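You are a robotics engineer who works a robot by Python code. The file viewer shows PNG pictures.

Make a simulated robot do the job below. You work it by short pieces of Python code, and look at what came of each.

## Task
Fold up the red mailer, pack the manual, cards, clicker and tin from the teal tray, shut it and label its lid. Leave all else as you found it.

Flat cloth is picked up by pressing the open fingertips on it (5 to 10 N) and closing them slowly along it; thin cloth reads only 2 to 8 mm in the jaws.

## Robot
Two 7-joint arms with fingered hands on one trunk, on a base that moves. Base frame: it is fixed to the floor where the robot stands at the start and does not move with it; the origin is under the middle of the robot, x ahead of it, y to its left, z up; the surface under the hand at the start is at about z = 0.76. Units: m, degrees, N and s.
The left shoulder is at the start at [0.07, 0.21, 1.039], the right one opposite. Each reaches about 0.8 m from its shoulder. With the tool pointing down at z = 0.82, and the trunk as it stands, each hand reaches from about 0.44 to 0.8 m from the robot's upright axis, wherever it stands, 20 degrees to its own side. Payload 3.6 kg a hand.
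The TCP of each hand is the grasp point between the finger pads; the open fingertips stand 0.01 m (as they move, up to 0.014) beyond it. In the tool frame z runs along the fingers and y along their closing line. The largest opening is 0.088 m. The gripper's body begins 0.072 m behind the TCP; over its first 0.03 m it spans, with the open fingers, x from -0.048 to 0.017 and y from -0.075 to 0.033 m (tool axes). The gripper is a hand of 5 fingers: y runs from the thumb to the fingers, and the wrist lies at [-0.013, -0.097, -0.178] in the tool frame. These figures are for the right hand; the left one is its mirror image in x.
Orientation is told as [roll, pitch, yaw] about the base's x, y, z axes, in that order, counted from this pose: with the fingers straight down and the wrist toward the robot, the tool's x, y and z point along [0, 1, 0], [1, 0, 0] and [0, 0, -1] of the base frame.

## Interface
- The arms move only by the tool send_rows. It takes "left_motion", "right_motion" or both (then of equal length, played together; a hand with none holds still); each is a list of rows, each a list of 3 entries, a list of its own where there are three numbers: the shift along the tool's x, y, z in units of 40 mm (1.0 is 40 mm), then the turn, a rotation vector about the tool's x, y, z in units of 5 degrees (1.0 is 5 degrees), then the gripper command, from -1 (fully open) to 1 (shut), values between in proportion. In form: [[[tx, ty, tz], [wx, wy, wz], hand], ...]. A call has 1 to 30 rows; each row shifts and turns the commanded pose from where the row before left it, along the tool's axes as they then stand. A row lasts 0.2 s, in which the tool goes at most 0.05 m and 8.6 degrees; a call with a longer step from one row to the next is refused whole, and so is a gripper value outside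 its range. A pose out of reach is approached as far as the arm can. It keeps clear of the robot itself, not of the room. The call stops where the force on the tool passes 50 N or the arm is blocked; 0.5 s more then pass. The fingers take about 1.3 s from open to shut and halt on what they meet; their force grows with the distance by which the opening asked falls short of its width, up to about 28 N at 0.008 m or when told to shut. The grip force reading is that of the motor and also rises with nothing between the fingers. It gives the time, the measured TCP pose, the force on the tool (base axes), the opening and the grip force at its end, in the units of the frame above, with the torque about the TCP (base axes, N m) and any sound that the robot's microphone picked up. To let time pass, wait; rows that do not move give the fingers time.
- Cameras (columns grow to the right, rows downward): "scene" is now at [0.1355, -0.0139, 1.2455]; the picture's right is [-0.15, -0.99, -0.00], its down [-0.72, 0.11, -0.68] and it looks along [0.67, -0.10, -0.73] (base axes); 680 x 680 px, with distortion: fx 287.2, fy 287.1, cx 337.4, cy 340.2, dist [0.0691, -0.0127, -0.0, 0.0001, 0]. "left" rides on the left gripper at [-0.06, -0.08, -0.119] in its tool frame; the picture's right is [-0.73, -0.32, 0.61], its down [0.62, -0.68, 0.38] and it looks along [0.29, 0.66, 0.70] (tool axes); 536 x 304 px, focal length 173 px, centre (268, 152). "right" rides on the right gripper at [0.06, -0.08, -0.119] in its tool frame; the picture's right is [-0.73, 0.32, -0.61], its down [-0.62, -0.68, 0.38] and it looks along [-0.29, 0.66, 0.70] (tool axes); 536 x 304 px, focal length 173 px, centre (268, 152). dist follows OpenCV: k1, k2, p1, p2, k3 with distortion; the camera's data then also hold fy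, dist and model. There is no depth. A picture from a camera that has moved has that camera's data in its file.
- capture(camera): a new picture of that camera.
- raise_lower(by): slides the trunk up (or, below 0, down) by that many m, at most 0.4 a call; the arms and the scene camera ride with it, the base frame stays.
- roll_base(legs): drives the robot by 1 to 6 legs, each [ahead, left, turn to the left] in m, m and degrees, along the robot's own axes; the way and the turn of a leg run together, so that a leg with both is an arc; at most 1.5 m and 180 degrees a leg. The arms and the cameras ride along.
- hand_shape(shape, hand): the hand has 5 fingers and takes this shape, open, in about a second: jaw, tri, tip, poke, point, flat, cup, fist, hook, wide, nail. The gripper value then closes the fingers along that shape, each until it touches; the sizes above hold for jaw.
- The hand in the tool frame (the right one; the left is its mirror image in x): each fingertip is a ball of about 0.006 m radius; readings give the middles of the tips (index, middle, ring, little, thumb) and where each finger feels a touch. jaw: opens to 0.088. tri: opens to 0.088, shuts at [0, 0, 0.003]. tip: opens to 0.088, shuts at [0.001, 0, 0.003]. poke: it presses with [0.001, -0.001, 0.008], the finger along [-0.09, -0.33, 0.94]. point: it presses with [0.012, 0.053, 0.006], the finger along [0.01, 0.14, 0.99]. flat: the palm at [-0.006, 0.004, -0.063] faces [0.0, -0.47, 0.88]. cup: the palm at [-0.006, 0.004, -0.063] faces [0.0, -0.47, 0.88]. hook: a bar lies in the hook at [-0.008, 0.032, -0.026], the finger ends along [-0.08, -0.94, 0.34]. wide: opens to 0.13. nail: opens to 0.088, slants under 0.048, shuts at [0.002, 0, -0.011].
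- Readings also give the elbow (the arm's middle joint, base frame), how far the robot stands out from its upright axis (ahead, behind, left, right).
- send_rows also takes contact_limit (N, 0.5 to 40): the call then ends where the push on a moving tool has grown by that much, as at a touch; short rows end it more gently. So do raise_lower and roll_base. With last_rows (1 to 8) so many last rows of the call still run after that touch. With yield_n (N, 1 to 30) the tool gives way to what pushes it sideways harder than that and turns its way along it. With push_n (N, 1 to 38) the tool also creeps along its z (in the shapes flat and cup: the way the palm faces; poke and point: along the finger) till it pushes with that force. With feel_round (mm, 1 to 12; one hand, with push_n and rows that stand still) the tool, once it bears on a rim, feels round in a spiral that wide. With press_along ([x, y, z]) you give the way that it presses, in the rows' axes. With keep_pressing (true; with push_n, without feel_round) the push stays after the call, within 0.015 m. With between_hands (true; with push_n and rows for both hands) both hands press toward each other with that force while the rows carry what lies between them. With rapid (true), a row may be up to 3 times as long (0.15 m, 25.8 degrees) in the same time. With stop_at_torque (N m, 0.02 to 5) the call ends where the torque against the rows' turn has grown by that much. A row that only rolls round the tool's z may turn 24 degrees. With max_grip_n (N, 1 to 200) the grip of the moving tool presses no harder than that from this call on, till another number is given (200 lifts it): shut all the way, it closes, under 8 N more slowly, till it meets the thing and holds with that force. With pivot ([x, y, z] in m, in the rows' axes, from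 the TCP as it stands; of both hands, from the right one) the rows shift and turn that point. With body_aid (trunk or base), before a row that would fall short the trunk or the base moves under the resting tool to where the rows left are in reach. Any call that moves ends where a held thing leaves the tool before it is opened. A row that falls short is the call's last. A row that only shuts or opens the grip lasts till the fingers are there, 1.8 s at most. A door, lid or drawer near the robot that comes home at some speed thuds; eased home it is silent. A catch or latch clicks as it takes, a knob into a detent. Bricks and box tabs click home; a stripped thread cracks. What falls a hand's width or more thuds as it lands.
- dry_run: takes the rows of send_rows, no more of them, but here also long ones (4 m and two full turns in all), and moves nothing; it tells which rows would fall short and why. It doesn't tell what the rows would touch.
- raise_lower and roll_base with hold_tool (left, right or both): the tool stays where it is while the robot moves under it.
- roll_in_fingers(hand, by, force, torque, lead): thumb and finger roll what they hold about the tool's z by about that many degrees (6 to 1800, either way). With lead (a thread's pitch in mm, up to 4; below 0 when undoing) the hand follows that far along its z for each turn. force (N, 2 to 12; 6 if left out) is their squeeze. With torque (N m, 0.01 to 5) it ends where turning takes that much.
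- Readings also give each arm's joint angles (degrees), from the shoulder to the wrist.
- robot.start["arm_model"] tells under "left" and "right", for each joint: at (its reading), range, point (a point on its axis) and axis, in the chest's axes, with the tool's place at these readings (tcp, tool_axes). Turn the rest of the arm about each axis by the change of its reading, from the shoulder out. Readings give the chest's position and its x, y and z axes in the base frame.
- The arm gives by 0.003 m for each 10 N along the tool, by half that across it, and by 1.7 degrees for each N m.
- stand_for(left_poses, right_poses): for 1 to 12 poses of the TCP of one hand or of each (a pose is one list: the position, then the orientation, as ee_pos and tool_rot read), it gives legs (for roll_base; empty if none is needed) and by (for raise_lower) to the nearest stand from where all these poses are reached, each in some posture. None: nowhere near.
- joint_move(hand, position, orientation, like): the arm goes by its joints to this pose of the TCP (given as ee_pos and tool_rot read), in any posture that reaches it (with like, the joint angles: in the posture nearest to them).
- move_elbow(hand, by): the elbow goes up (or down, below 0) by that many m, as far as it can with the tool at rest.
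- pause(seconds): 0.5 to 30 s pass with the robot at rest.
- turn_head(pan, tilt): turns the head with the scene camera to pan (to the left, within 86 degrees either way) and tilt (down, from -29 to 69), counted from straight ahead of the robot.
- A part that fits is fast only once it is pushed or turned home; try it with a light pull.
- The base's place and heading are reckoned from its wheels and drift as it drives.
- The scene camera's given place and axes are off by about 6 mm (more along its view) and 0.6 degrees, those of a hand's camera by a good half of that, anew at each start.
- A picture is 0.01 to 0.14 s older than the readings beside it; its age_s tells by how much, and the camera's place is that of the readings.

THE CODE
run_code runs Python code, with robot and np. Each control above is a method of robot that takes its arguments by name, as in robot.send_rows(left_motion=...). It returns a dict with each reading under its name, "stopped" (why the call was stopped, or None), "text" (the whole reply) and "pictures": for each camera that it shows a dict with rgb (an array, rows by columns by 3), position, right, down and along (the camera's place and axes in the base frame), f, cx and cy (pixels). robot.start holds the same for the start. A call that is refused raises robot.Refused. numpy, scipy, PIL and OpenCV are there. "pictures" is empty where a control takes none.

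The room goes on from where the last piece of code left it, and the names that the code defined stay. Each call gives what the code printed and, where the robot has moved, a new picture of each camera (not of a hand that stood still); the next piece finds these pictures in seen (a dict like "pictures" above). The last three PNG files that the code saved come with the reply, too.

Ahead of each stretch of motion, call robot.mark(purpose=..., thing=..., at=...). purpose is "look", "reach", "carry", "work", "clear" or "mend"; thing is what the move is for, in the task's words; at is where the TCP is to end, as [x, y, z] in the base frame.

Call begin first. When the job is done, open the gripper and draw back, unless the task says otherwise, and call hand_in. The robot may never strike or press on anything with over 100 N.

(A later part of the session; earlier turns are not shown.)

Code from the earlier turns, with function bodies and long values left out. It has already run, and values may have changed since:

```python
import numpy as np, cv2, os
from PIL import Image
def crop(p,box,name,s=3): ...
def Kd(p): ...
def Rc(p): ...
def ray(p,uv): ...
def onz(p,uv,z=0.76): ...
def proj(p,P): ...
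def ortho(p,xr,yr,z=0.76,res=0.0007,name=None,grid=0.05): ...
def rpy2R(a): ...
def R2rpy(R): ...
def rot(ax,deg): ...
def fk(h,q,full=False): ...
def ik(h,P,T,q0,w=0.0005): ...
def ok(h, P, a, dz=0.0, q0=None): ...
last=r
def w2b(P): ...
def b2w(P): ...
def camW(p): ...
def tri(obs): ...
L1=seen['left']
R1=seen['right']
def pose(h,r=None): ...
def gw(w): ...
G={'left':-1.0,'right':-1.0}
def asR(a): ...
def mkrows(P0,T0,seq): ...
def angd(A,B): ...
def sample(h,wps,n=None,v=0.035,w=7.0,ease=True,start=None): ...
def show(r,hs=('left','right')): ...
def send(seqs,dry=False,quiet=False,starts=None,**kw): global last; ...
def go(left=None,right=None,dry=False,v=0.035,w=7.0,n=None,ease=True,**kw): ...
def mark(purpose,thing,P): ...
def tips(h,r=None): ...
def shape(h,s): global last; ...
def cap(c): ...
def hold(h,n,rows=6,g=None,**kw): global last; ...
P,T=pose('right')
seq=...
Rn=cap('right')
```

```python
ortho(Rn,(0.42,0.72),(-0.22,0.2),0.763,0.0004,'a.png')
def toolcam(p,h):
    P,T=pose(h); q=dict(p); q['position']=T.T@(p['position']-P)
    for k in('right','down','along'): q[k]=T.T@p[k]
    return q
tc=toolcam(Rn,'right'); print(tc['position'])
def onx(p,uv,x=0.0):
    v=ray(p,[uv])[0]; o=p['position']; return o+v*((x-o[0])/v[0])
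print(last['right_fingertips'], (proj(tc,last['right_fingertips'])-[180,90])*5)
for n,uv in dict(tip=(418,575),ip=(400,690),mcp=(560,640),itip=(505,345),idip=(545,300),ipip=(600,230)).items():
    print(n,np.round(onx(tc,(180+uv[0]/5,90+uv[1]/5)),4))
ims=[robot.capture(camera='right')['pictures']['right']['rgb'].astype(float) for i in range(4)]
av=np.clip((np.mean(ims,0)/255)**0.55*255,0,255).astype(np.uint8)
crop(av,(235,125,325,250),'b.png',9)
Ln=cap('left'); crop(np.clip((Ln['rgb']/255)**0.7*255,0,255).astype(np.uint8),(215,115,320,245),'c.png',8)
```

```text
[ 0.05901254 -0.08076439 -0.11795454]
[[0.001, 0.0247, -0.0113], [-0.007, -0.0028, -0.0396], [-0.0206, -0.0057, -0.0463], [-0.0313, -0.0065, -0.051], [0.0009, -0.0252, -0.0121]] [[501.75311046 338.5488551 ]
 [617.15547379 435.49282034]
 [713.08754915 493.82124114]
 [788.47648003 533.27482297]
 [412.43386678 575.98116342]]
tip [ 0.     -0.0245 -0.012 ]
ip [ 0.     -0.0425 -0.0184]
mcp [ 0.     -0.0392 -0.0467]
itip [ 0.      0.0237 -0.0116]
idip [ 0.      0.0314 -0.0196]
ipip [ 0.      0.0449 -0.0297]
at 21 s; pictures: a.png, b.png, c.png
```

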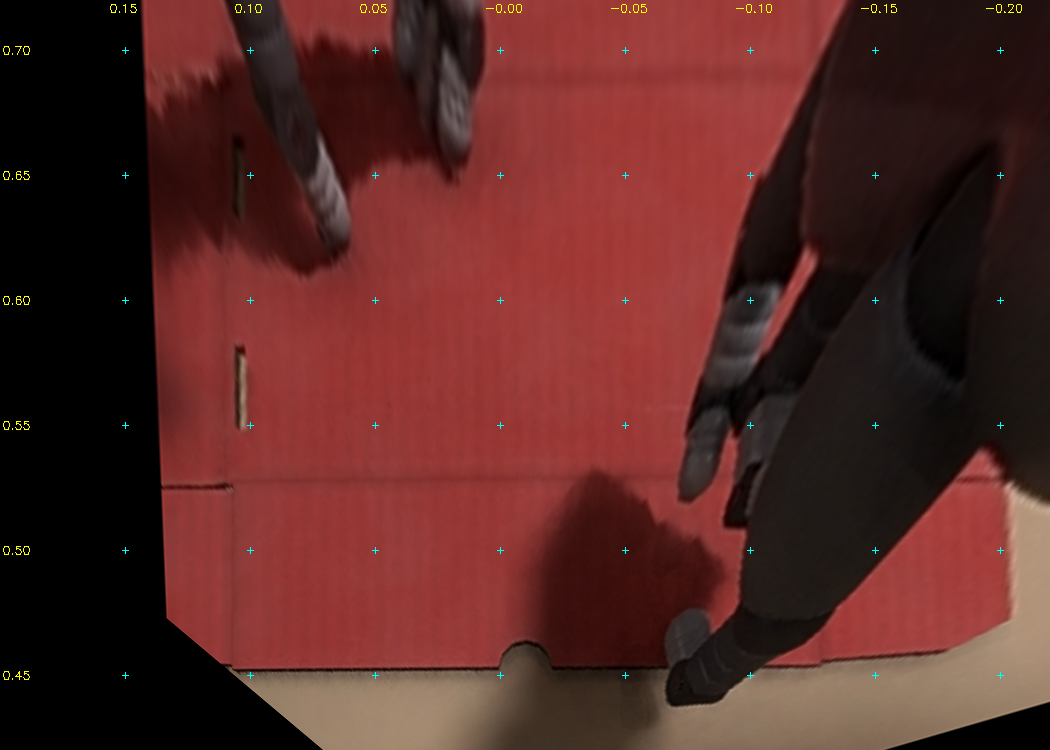

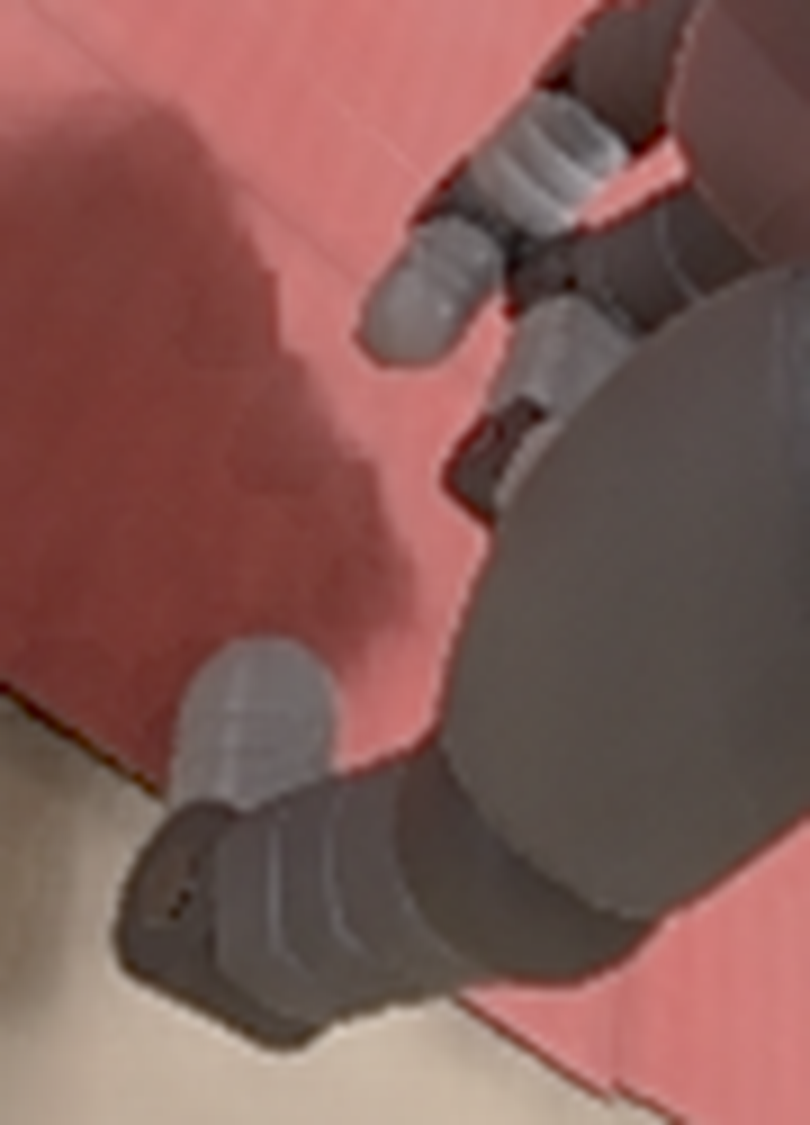

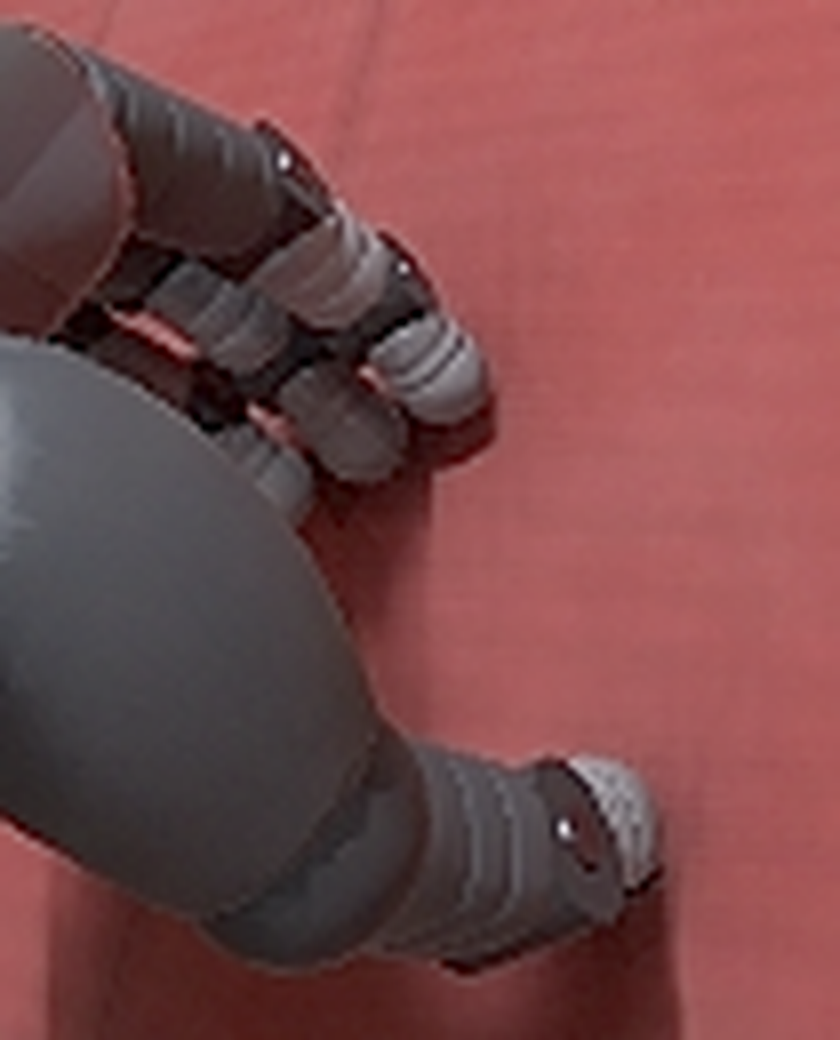

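```python
def gam(im,g=0.6): return np.clip((im/255.)**g*255,0,255).astype(np.uint8)
def tile(items,name):
    ims=[]
    for im,box,s in items:
        i=Image.fromarray(im).crop(box); ims.append(i.resize((int(i.width*s),int(i.height*s)),Image.BICUBIC))
    W=sum(i.width for i in ims); H=max(i.height for i in ims); o=Image.new('RGB',(W,H)); x=0
    for i in ims: o.paste(i,(x,0)); x+=i.width
    o.save(name)
tile([(gam(L1['rgb']),(278,224,318,268),14),(gam(L1['rgb']),(232,125,276,170),14)],'a.png')
tile([(gam(R1['rgb']),(222,218,262,262),14),(gam(R1['rgb']),(264,128,308,172),14)],'b.png')
tile([(av,(240,186,280,226),14),(av,(266,136,306,176),14)],'c.png')
```

```text
at 21 s; pictures: a.png, b.png, c.png
```

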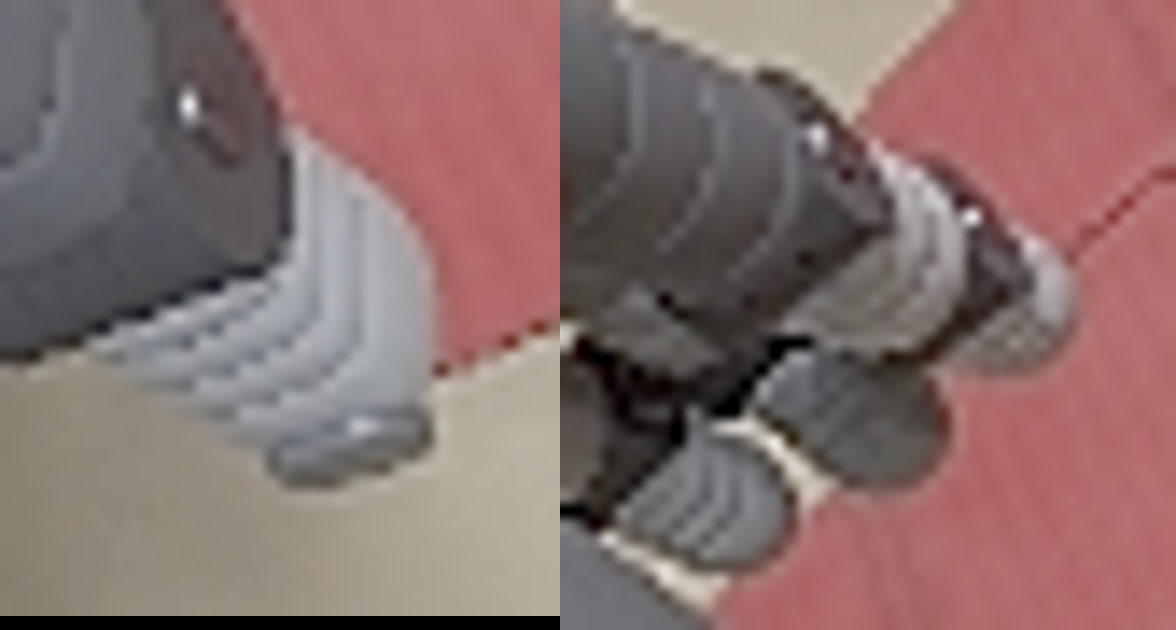

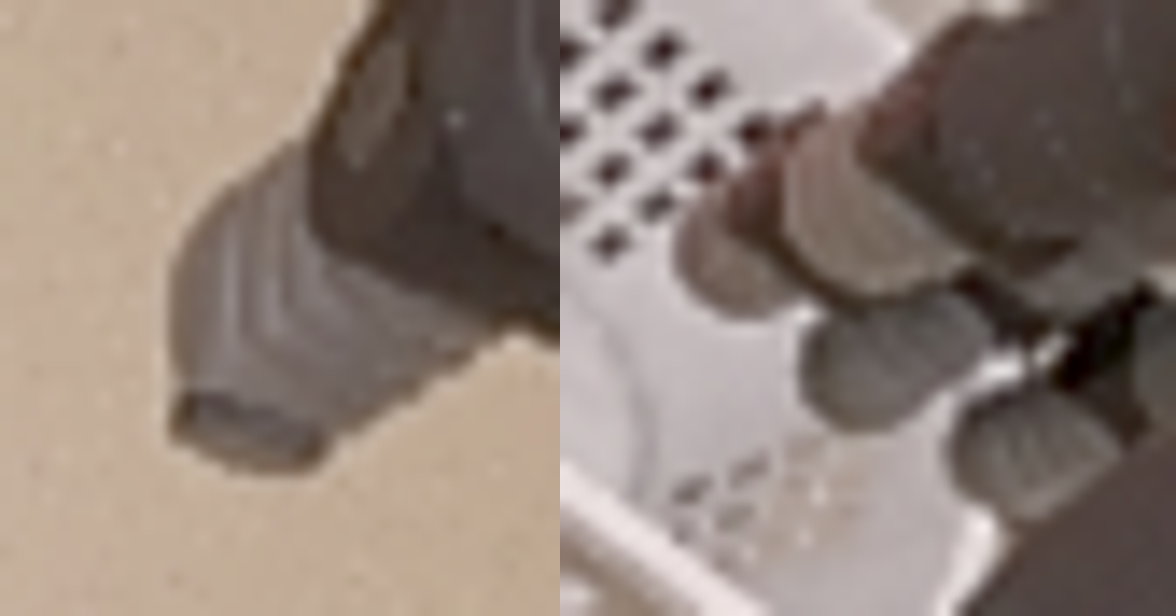

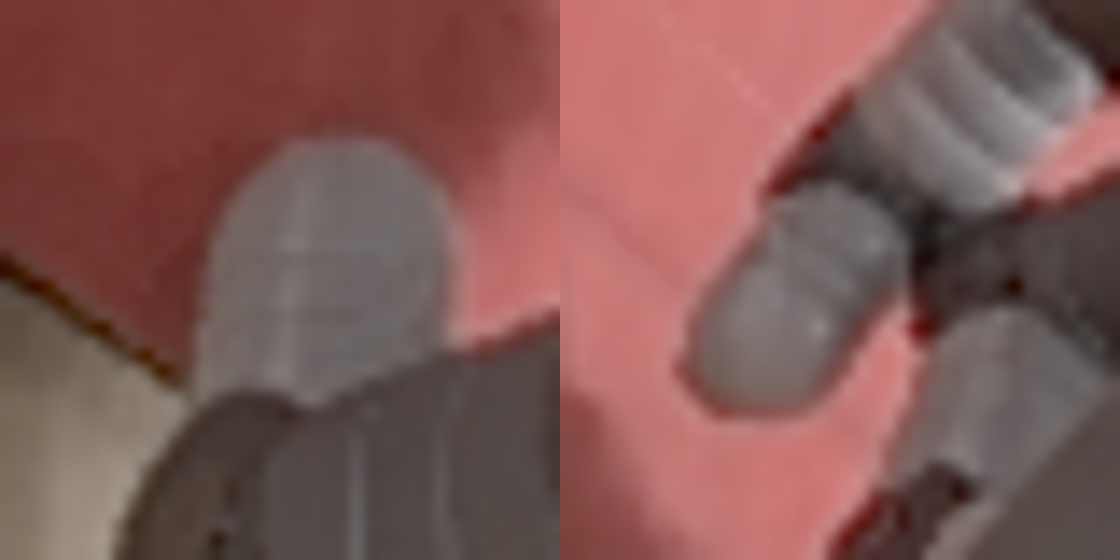

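```python
mark('work','red mailer: hold the base down',(0.64,0.045,0.772))
r=hold('left',24,3)
mark('mend','red mailer front wall',(0.468,-0.032,0.756))
r=go(right=[((0.468,-0.04,0.772),(0,-5,0),gw(0.049)),((0.467,-0.033,0.762),(0,-5,0),gw(0.049))],v=0.012)
last=robot.send_rows(right_motion=[[[0,0,0],[0,0,0],G['right']]]*5,push_n=3); show(last,('right',))
print(last['right_fingertips'],tips('right')[[0,4]])
Rn=cap('right'); crop(gam(Rn['rgb'],0.7),(200,110,360,260),'b.png',6)
```

```text
L pos [0.6404 0.0457 0.7729] rpy [ -0.1  -0.2 -49.9] F [ 0.3  2.2 23.5] M [0.14 0.09 0.05] w 0.0454 gf 0.0 q [ 85  23 -98  66  96 -42 -10]
   > left_mean force: [-0.08, 1.79, 19.11]
   > left_still pressing with: 24
   > left_touch: [[-0.0082, 0.0301, 0.01], [0.0068, 0.028, 0.0097], -, -, [-0.003, -0.0335, 0.0096]]
   > right_mean force: [0.31, -0.12, -0.2]
   > left joints allow a turn about the tool's z of: [40.0, -120.0]
R pos [ 0.4678 -0.0351  0.7608] rpy [ 0.1 -5.1  0.2] F [ 0.6 -0.8  0.8] M [ 0.02  0.04 -0.03] w 0.0491 gf 0.2 q [ 102   20 -124  120 -139   72  -63]
   > left_still pressing with: 24
   > left_touch: [[-0.0095, 0.03, 0.0102], [0.0077, 0.0272, 0.0105], -, -, [-0.0031, -0.0333, 0.0103]]
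   > right joints allow a turn about the tool's z of: [130.0, -70.0]
R pos [ 0.4674 -0.0329  0.7589] rpy [ 0.1 -5.   0.2] F [-1.4 -0.2  4.2] M [-0.01  0.11  0.05] w 0.0491 gf 0.0 q [ 102   20 -124  120 -139   72  -63]
   > left_mean force: [0.22, 2.57, 24.96]
   > left_still pressing with: 24
   > left_touch: [[-0.0085, 0.031, 0.0098], [0.0074, 0.0284, 0.0102], -, -, [-0.0029, -0.0336, 0.01]]
   > right_mean force: [-0.2, -0.31, 0.99]
   > right_touch: [-, -, -, -, [-0.0031, -0.0282, -0.003]]
   > right joints allow a turn about the tool's z of: [130.0, -70.0]
[[0.0006, 0.0301, -0.0101], [-0.007, -0.0028, -0.0396], [-0.0206, -0.0057, -0.0463], [-0.0313, -0.0065, -0.051], [0.0008, -0.0318, -0.0105]] [[ 0.49650859 -0.0322061   0.77158598]
 [ 0.43480893 -0.03222217  0.76658987]]
at 25 s; pictures: scene, right, b.png
```

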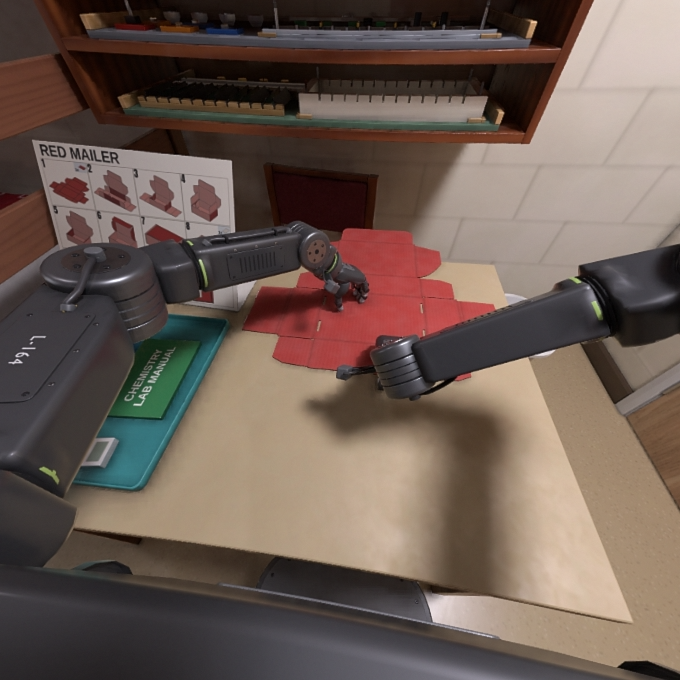

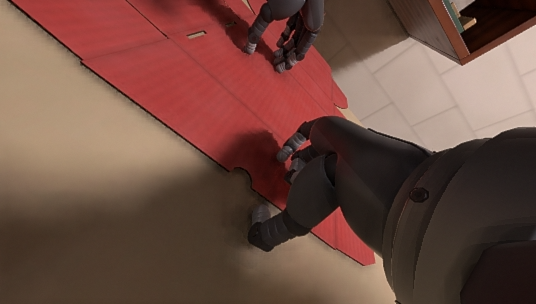

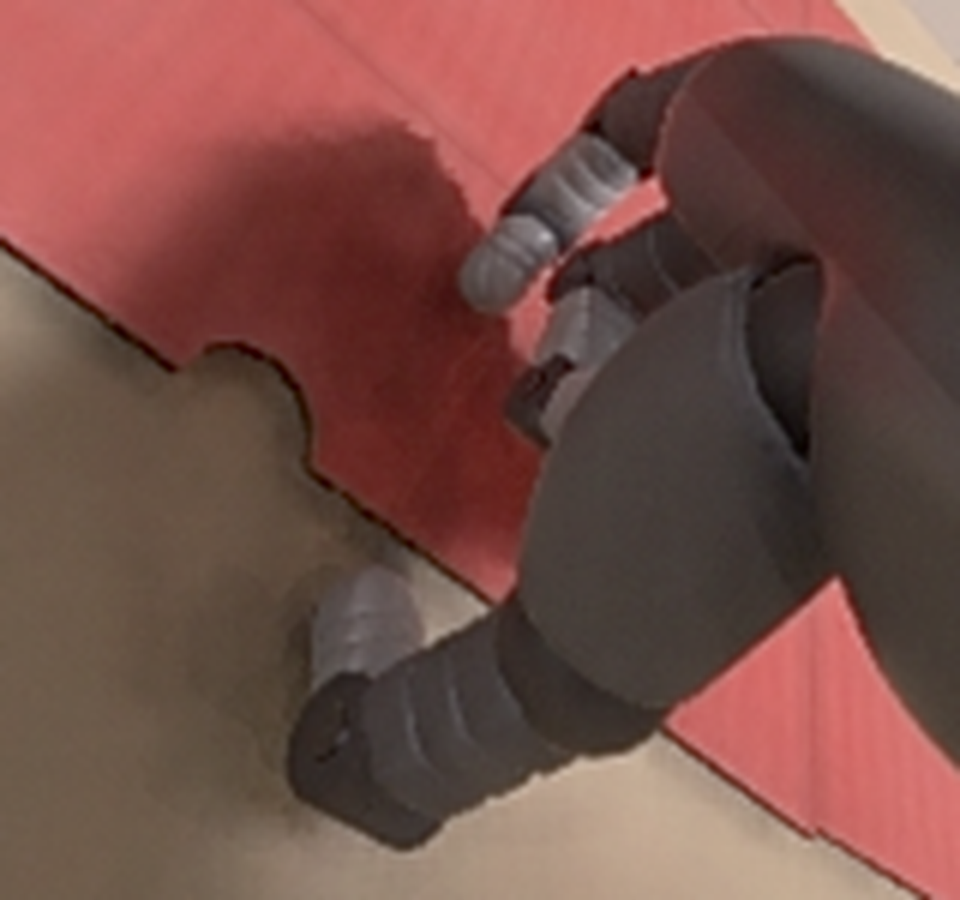

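```python
P,T=pose('right')
mark('work','red mailer front wall',P+[0.018,0,0])
seq=[(P+np.array([d,0,0]),T,G['right']) for d in (0.003,0.006,0.009,0.012,0.014,0.016,0.017)]
r=send({'right':seq},push_n=3)
print(last['right_fingertips'],tips('right')[[0,4]])
Rn=cap('right'); crop(gam(Rn['rgb'],0.7),(200,110,360,260),'b.png',6)
```

```text
R pos [ 0.4815 -0.0329  0.7606] rpy [-0.  -4.8  0.1] F [-8.4  0.9  4.4] M [-0.02  0.12 -0.04] w 0.0495 gf 0.0 q [ 102   20 -124  117 -138   69  -65]
   > left_still pressing with: 24
   > left_touch: [-, [0.007, 0.0286, 0.0108], -, -, [-0.0028, -0.033, 0.0089]]
   > right_touch: [-, -, -, -, [0.0003, -0.0308, -0.0048]]
   > right joints allow a turn about the tool's z of: [110.0, -60.0]
[[0.0006, 0.0301, -0.0101], [-0.007, -0.0028, -0.0396], [-0.0206, -0.0057, -0.0463], [-0.0313, -0.0065, -0.051], [-0.0003, -0.0339, -0.0103]] [[ 0.51066908 -0.03228196  0.77318328]
 [ 0.44687847 -0.03329329  0.7680272 ]]
at 27 s; pictures: scene, right, b.png
```

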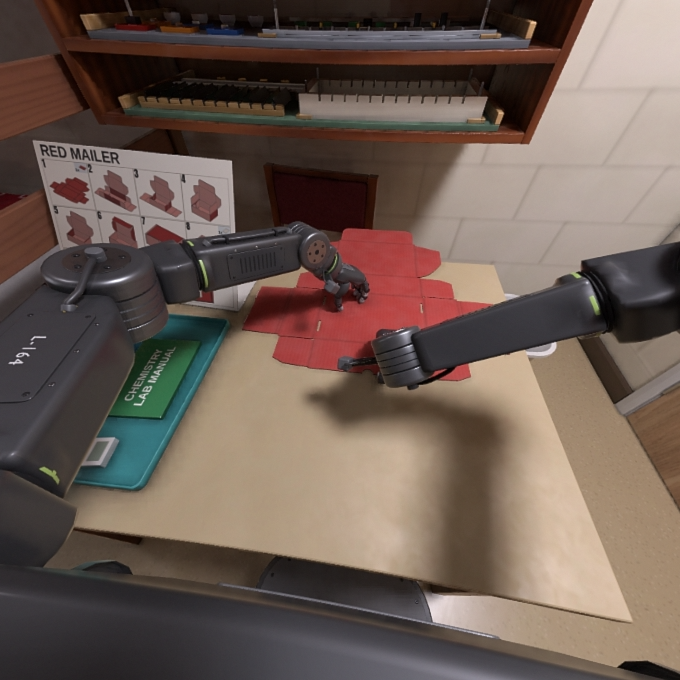

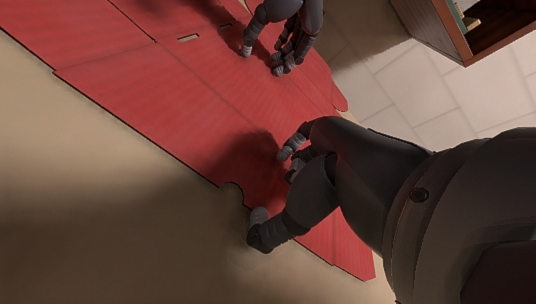

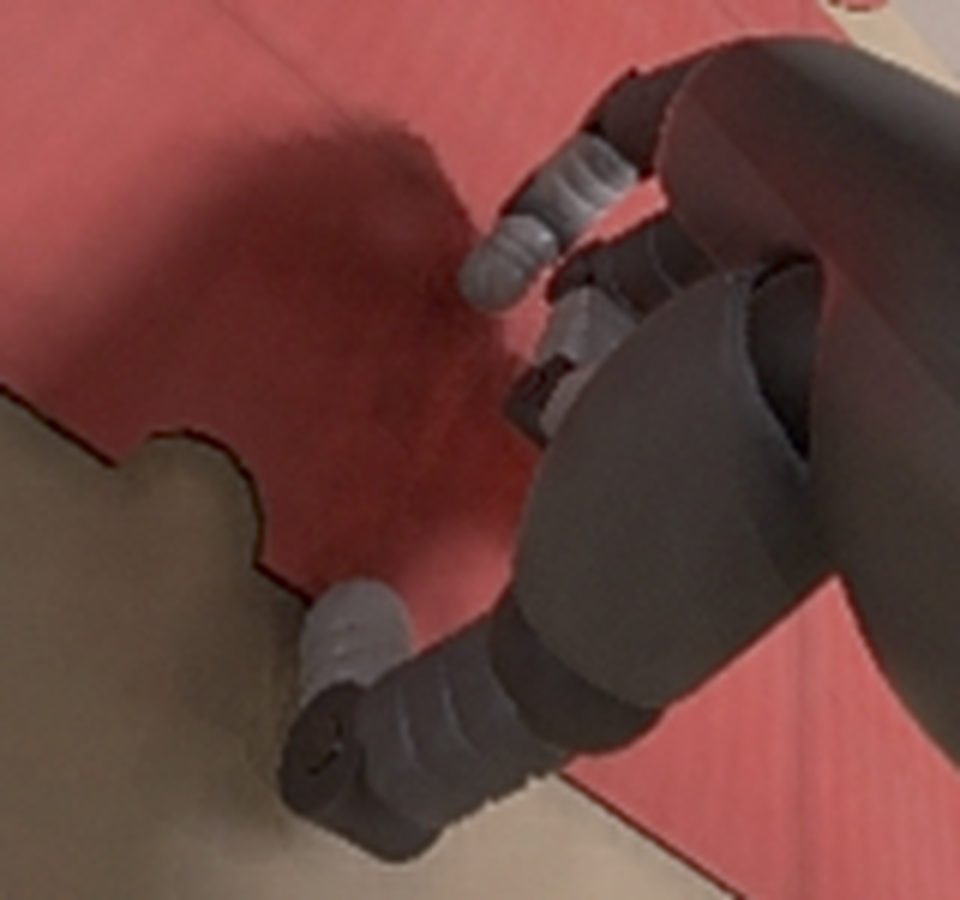

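```python
P,T=pose('right')
Rw=0.077
def arcd(th,pre=0.0): 
    t=np.radians(th); return np.array([Rw-(Rw-pre)*np.cos(t),0,(Rw-pre)*np.sin(t)])
mark('work','red mailer front wall',P+arcd(22))
seq=[(P+arcd(th,pre),T,G['right']) for th,pre in ((1,0),(2.5,0.0003),(5,0.0005),(8,0.0005),(12,0.0005),(17,0.0005),(22,0.0005))]
r=send({'right':seq})
print(last['right_fingertips'],tips('right')[[0,4]])
Rn=cap('right'); crop(gam(Rn['rgb'],0.7),(200,110,360,260),'b.png',6)
```

```text
R pos [ 0.4913 -0.0327  0.7876] rpy [-0.  -5.1 -0.2] F [-0.  -0.1  0.4] M [ 0.04 -0.02  0.  ] w 0.0495 gf 0.0 q [ 105   21 -122  117 -134   70  -68]
   > left_still pressing with: 24
   > left_touch: [[-0.0085, 0.0298, 0.0102], [0.0083, 0.0273, 0.0103], -, -, [-0.0027, -0.0316, 0.0094]]
   > right joints allow a turn about the tool's z of: [110.0, -60.0]
[[0.0006, 0.0301, -0.0101], [-0.007, -0.0028, -0.0396], [-0.0206, -0.0057, -0.0463], [-0.0313, -0.0065, -0.051], [-0.0002, -0.0317, -0.01]] [[ 0.52041861 -0.03221329  0.80033573]
 [ 0.45886974 -0.03279845  0.79474246]]
at 30 s; pictures: scene, right, b.png
```

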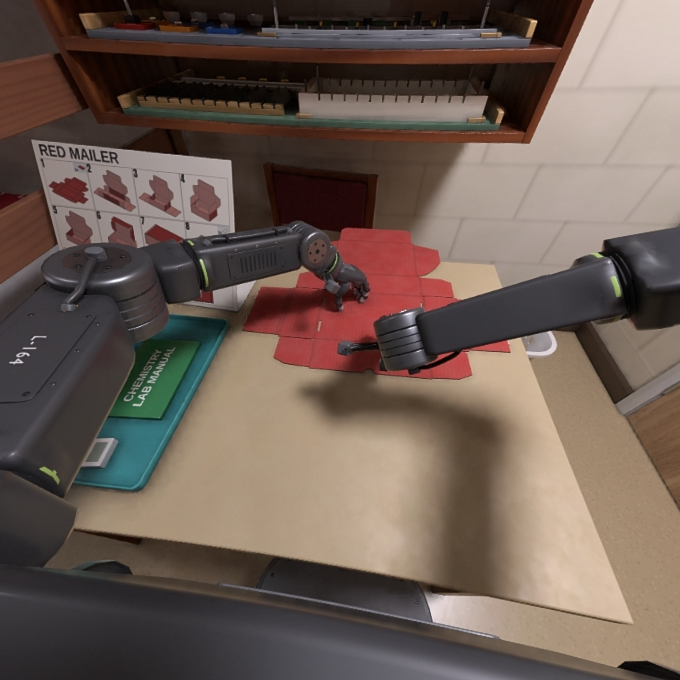

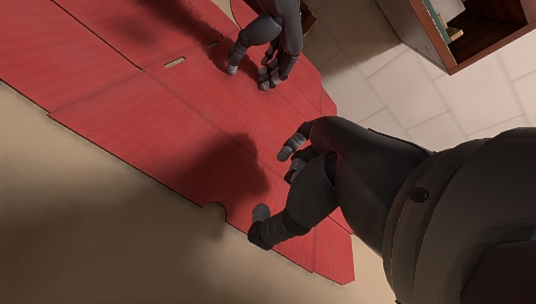

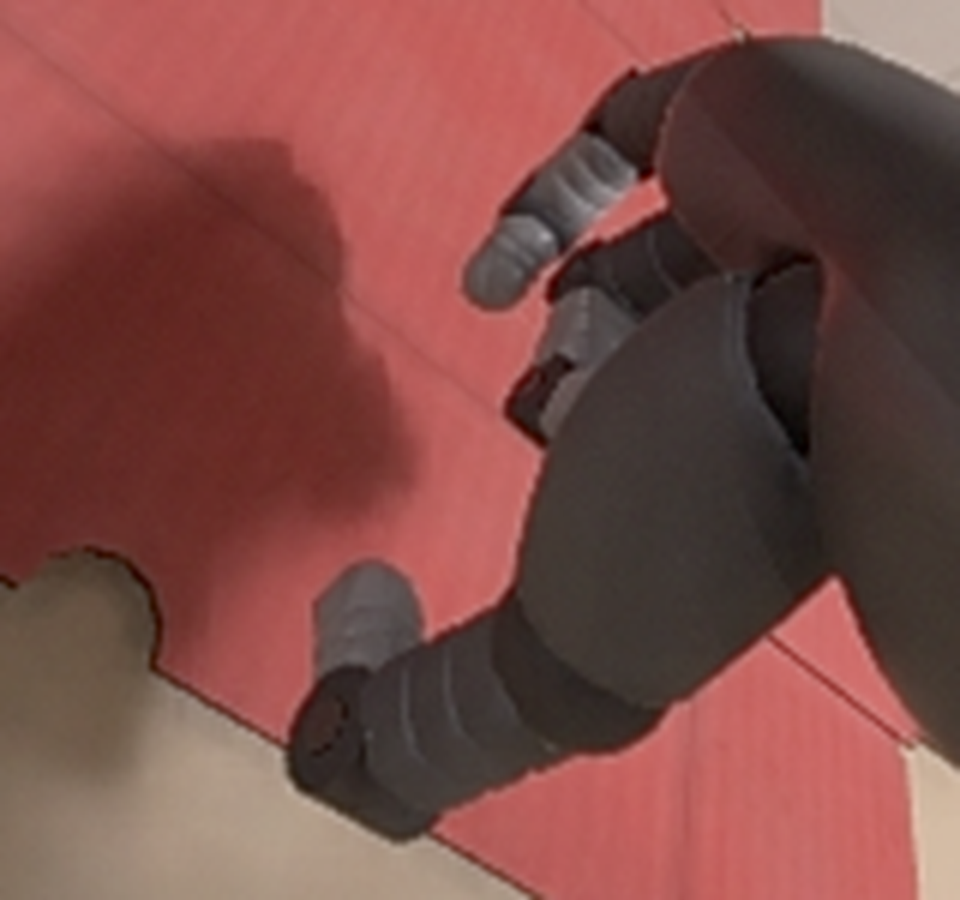

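```python
ortho(Rn,(0.42,0.72),(-0.22,0.2),0.763,0.0004,'a.png')
sc5=cap('scene')
ortho(sc5,(0.12,1.02),(-0.38,0.36),0.763,0.0008,'b.png')
print(last['text'])
```

```text
t: 29.5
left_ee_pos: [0.6659, -0.1348, 0.7721]
left_tool_rot: [0.1, -0.2, -42.5]
left_force: [1.3, 2.3, 24.1]
left_still pressing with: 24
left_torque: [0.09, 0.01, -0.02]
left_width: 0.0443
left_grasp_force: 0.1
left_shape: jaw
left_fingertips: [[-0.0053, 0.0285, 0.0025], [0.0089, 0.0277, 0.0032], [0.0234, 0.0289, 0.0003], [0.0359, 0.0307, -0.0097], [0.0001, -0.0294, 0.0022]]
left_touch: [[-0.0085, 0.0298, 0.0102], [0.0083, 0.0273, 0.0103], -, -, [-0.0027, -0.0316, 0.0094]]
left_joint angles: [84.7, 23.0, -97.9, 66.0, 95.5, -41.9, -9.8]
left_elbow: [0.3529, 0.085, 1.005]
right_ee_pos: [0.5284, -0.2311, 0.7876]
right_tool_rot: [0.0, -5.1, 7.3]
right_force: [0.0, -0.1, 0.4]
right_torque: [0.04, -0.01, 0.0]
right_width: 0.0495
right_grasp_force: 0.0
right_shape: nail
right_fingertips: [[0.0006, 0.0301, -0.0101], [-0.007, -0.0028, -0.0396], [-0.0206, -0.0057, -0.0463], [-0.0313, -0.0065, -0.051], [-0.0002, -0.0317, -0.01]]
right_joint angles: [105.3, 20.9, -122.2, 116.9, -134.2, 69.5, -67.7]
right_elbow: [0.4292, -0.5119, 1.1003]
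right joints allow a turn about the tool's z of: [110.0, -60.0]
trunk travel left (down, up): [-0.573, 0.367]
robot x, y, heading: [0.0372, -0.2627, 7.5]
stands out: [0.703, 0.267, 0.375, 0.366]
chest position: [0.0345, -0.2644, 1.037]
chest axes: [[0.9913, 0.1319, 0.0], [-0.1319, 0.9913, -0.0001], [0.0, 0.0001, 1.0]]
head pan, tilt: [7.9, 50.1]
at 30 s; pictures: a.png, b.png
```

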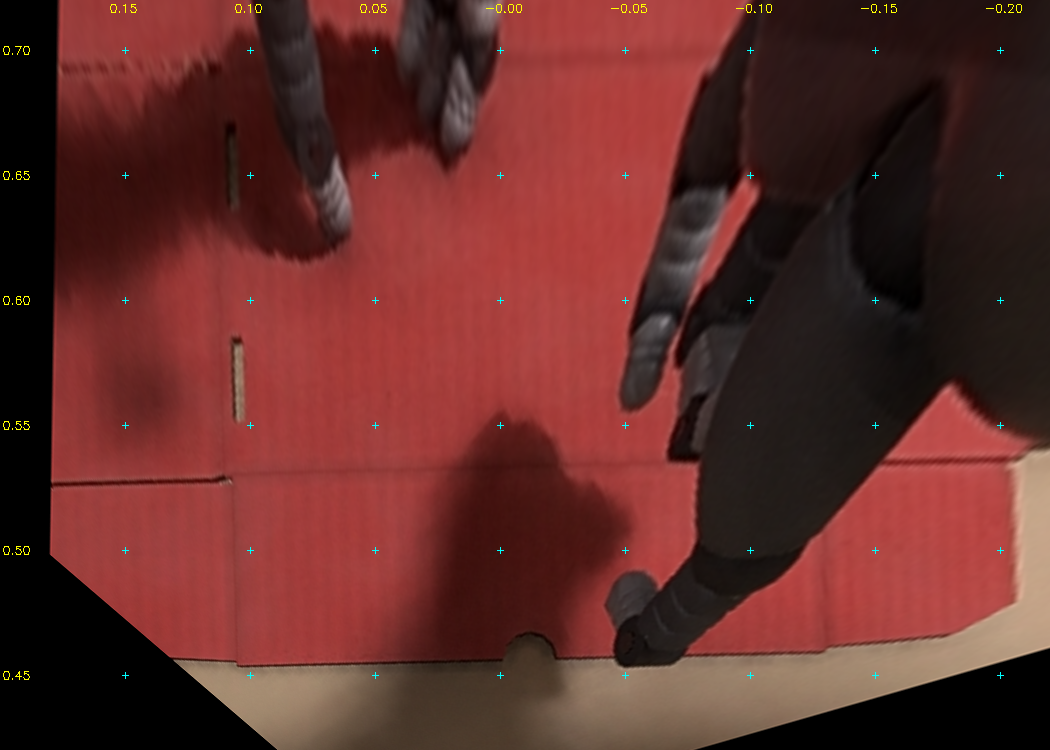

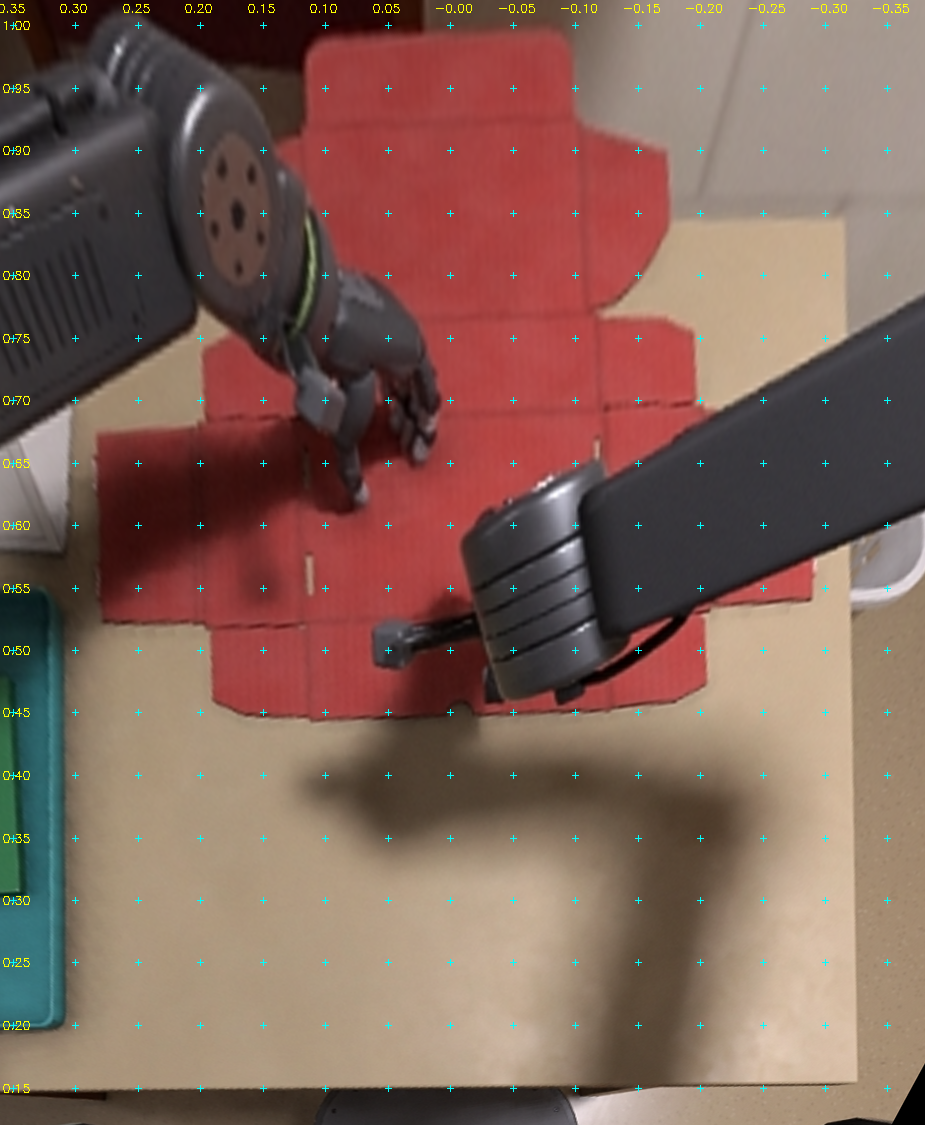

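```python
mark('reach','red mailer front wall',(0.325,-0.34,0.83))
RWp=[((0.44,-0.16,0.83),(0,-10,0),None),((0.325,-0.34,0.83),(0,-24,0),None)]
r=go(right=RWp)
P,T=pose('left'); PL0=P.copy()
tgt=np.array([0.513,-0.174,P[2]])
mark('carry','red mailer',tgt)
d=(tgt-P); 
seq=[(P,T,G['left'])]*2+[(P+d*f,T,G['left']) for f in (0.02,0.05,0.09,0.13,0.16)]
r=send({'left':seq},push_n=7,keep_pressing=True)
sc5=cap('scene')
ortho(sc5,(0.12,1.02),(-0.58,0.36),0.763,0.0009,'b.png')
```

```text
R pos [ 0.4318 -0.1762  0.8298] rpy [  0.2 -11.1   0.2] F [-0.6 -0.3 -0.3] M [0.01 0.02 0.02] w 0.0495 gf 0.1 q [ 117   55 -133  144 -149   70  -75]
   > left_still pressing with: 24
   > left_touch: [[-0.0075, 0.0296, 0.0104], [0.0071, 0.026, 0.0098], -, -, [-0.0029, -0.032, 0.0089]]
   > right hand out of reach, approached as far as the arm can: row 6 (row 6: joint 4 at its end (1 is at the shoulder); short by 0.021 m and 2.0 degrees)
   > right joints allow a turn about the tool's z of: [280.0, -50.0]
L pos [0.6211 0.0107 0.7729] rpy [ -0.1  -0.1 -49.9] F [1.4 2.8 6.3] M [-0.04 -0.1   0.05] w 0.0443 gf 0.0 q [  86   22 -100   72   89  -41    1]
   > left_still pressing with: 7
   > left_touch: [[-0.0079, 0.0308, 0.0093], [0.0075, 0.0272, 0.0101], -, -, [-0.0036, -0.0328, 0.0091]]
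   > left joints allow a turn about the tool's z of: [50.0, -120.0]
at 33 s; pictures: scene, right, left, b.png
```

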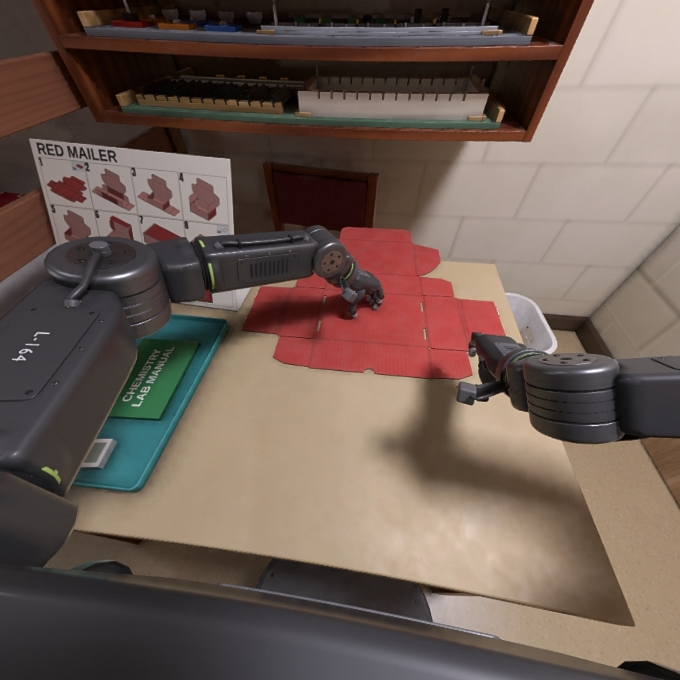

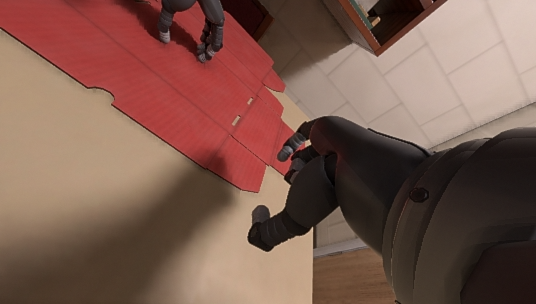

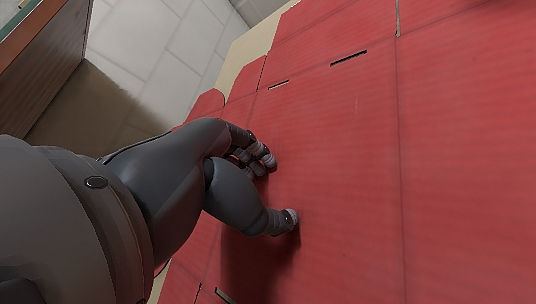

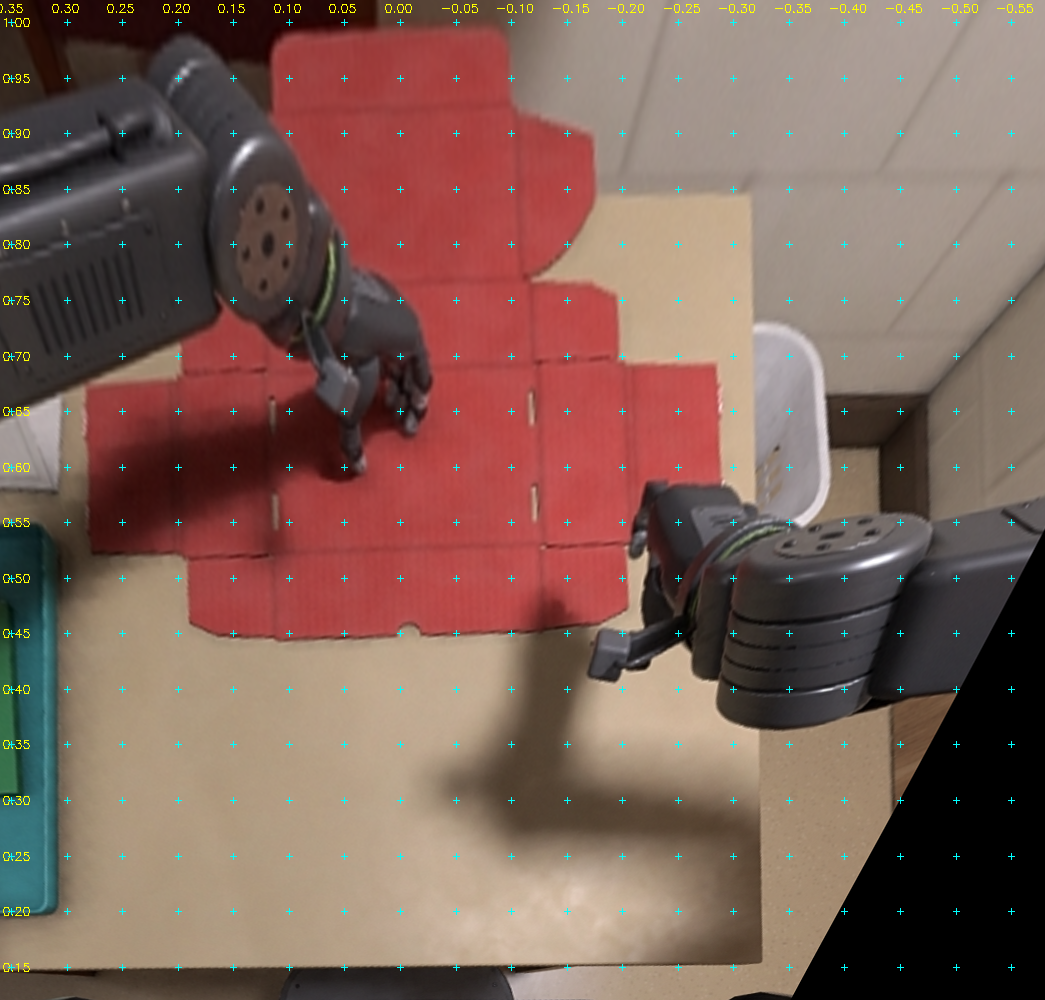

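```python
mark('mend','red mailer',(0.62,0.01,0.86))
last=robot.raise_lower(by=0.09,hold_tool='right'); show(last)
shape('left','point')
print(last['chest position'])
Ln=cap('left'); crop(gam(Ln['rgb'],0.7),(160,90,360,260),'b.png',5)
```

```text
L pos [0.6189 0.0102 0.8335] rpy [ -0.1   0.1 -50.1] F [-0.1  0.6 -0.7] M [-0.01  0.   -0.01] w 0.0454 gf 0.1 q [  86   22 -100   72   90  -41    1]
R pos [ 0.4337 -0.1779  0.8282] rpy [  0.2 -11.    0.2] F [ 0.7 -0.3 -0.4] M [ 0.01  0.02 -0.01] w 0.0495 gf 0.0 q [ 106   52 -136  140 -163   71  -68]
   > right hand out of reach, approached as far as the arm can: row 1
left point [[-0.0122, 0.0551, -0.0017], [0.0088, -0.0069, -0.0458], [0.0211, -0.0092, -0.0492], [0.0311, -0.0083, -0.0511], [-0.0161, 0.0282, -0.0234]] 0.0002 None
[0.038, -0.2644, 1.0992]
at 37 s; pictures: scene, left, b.png
```

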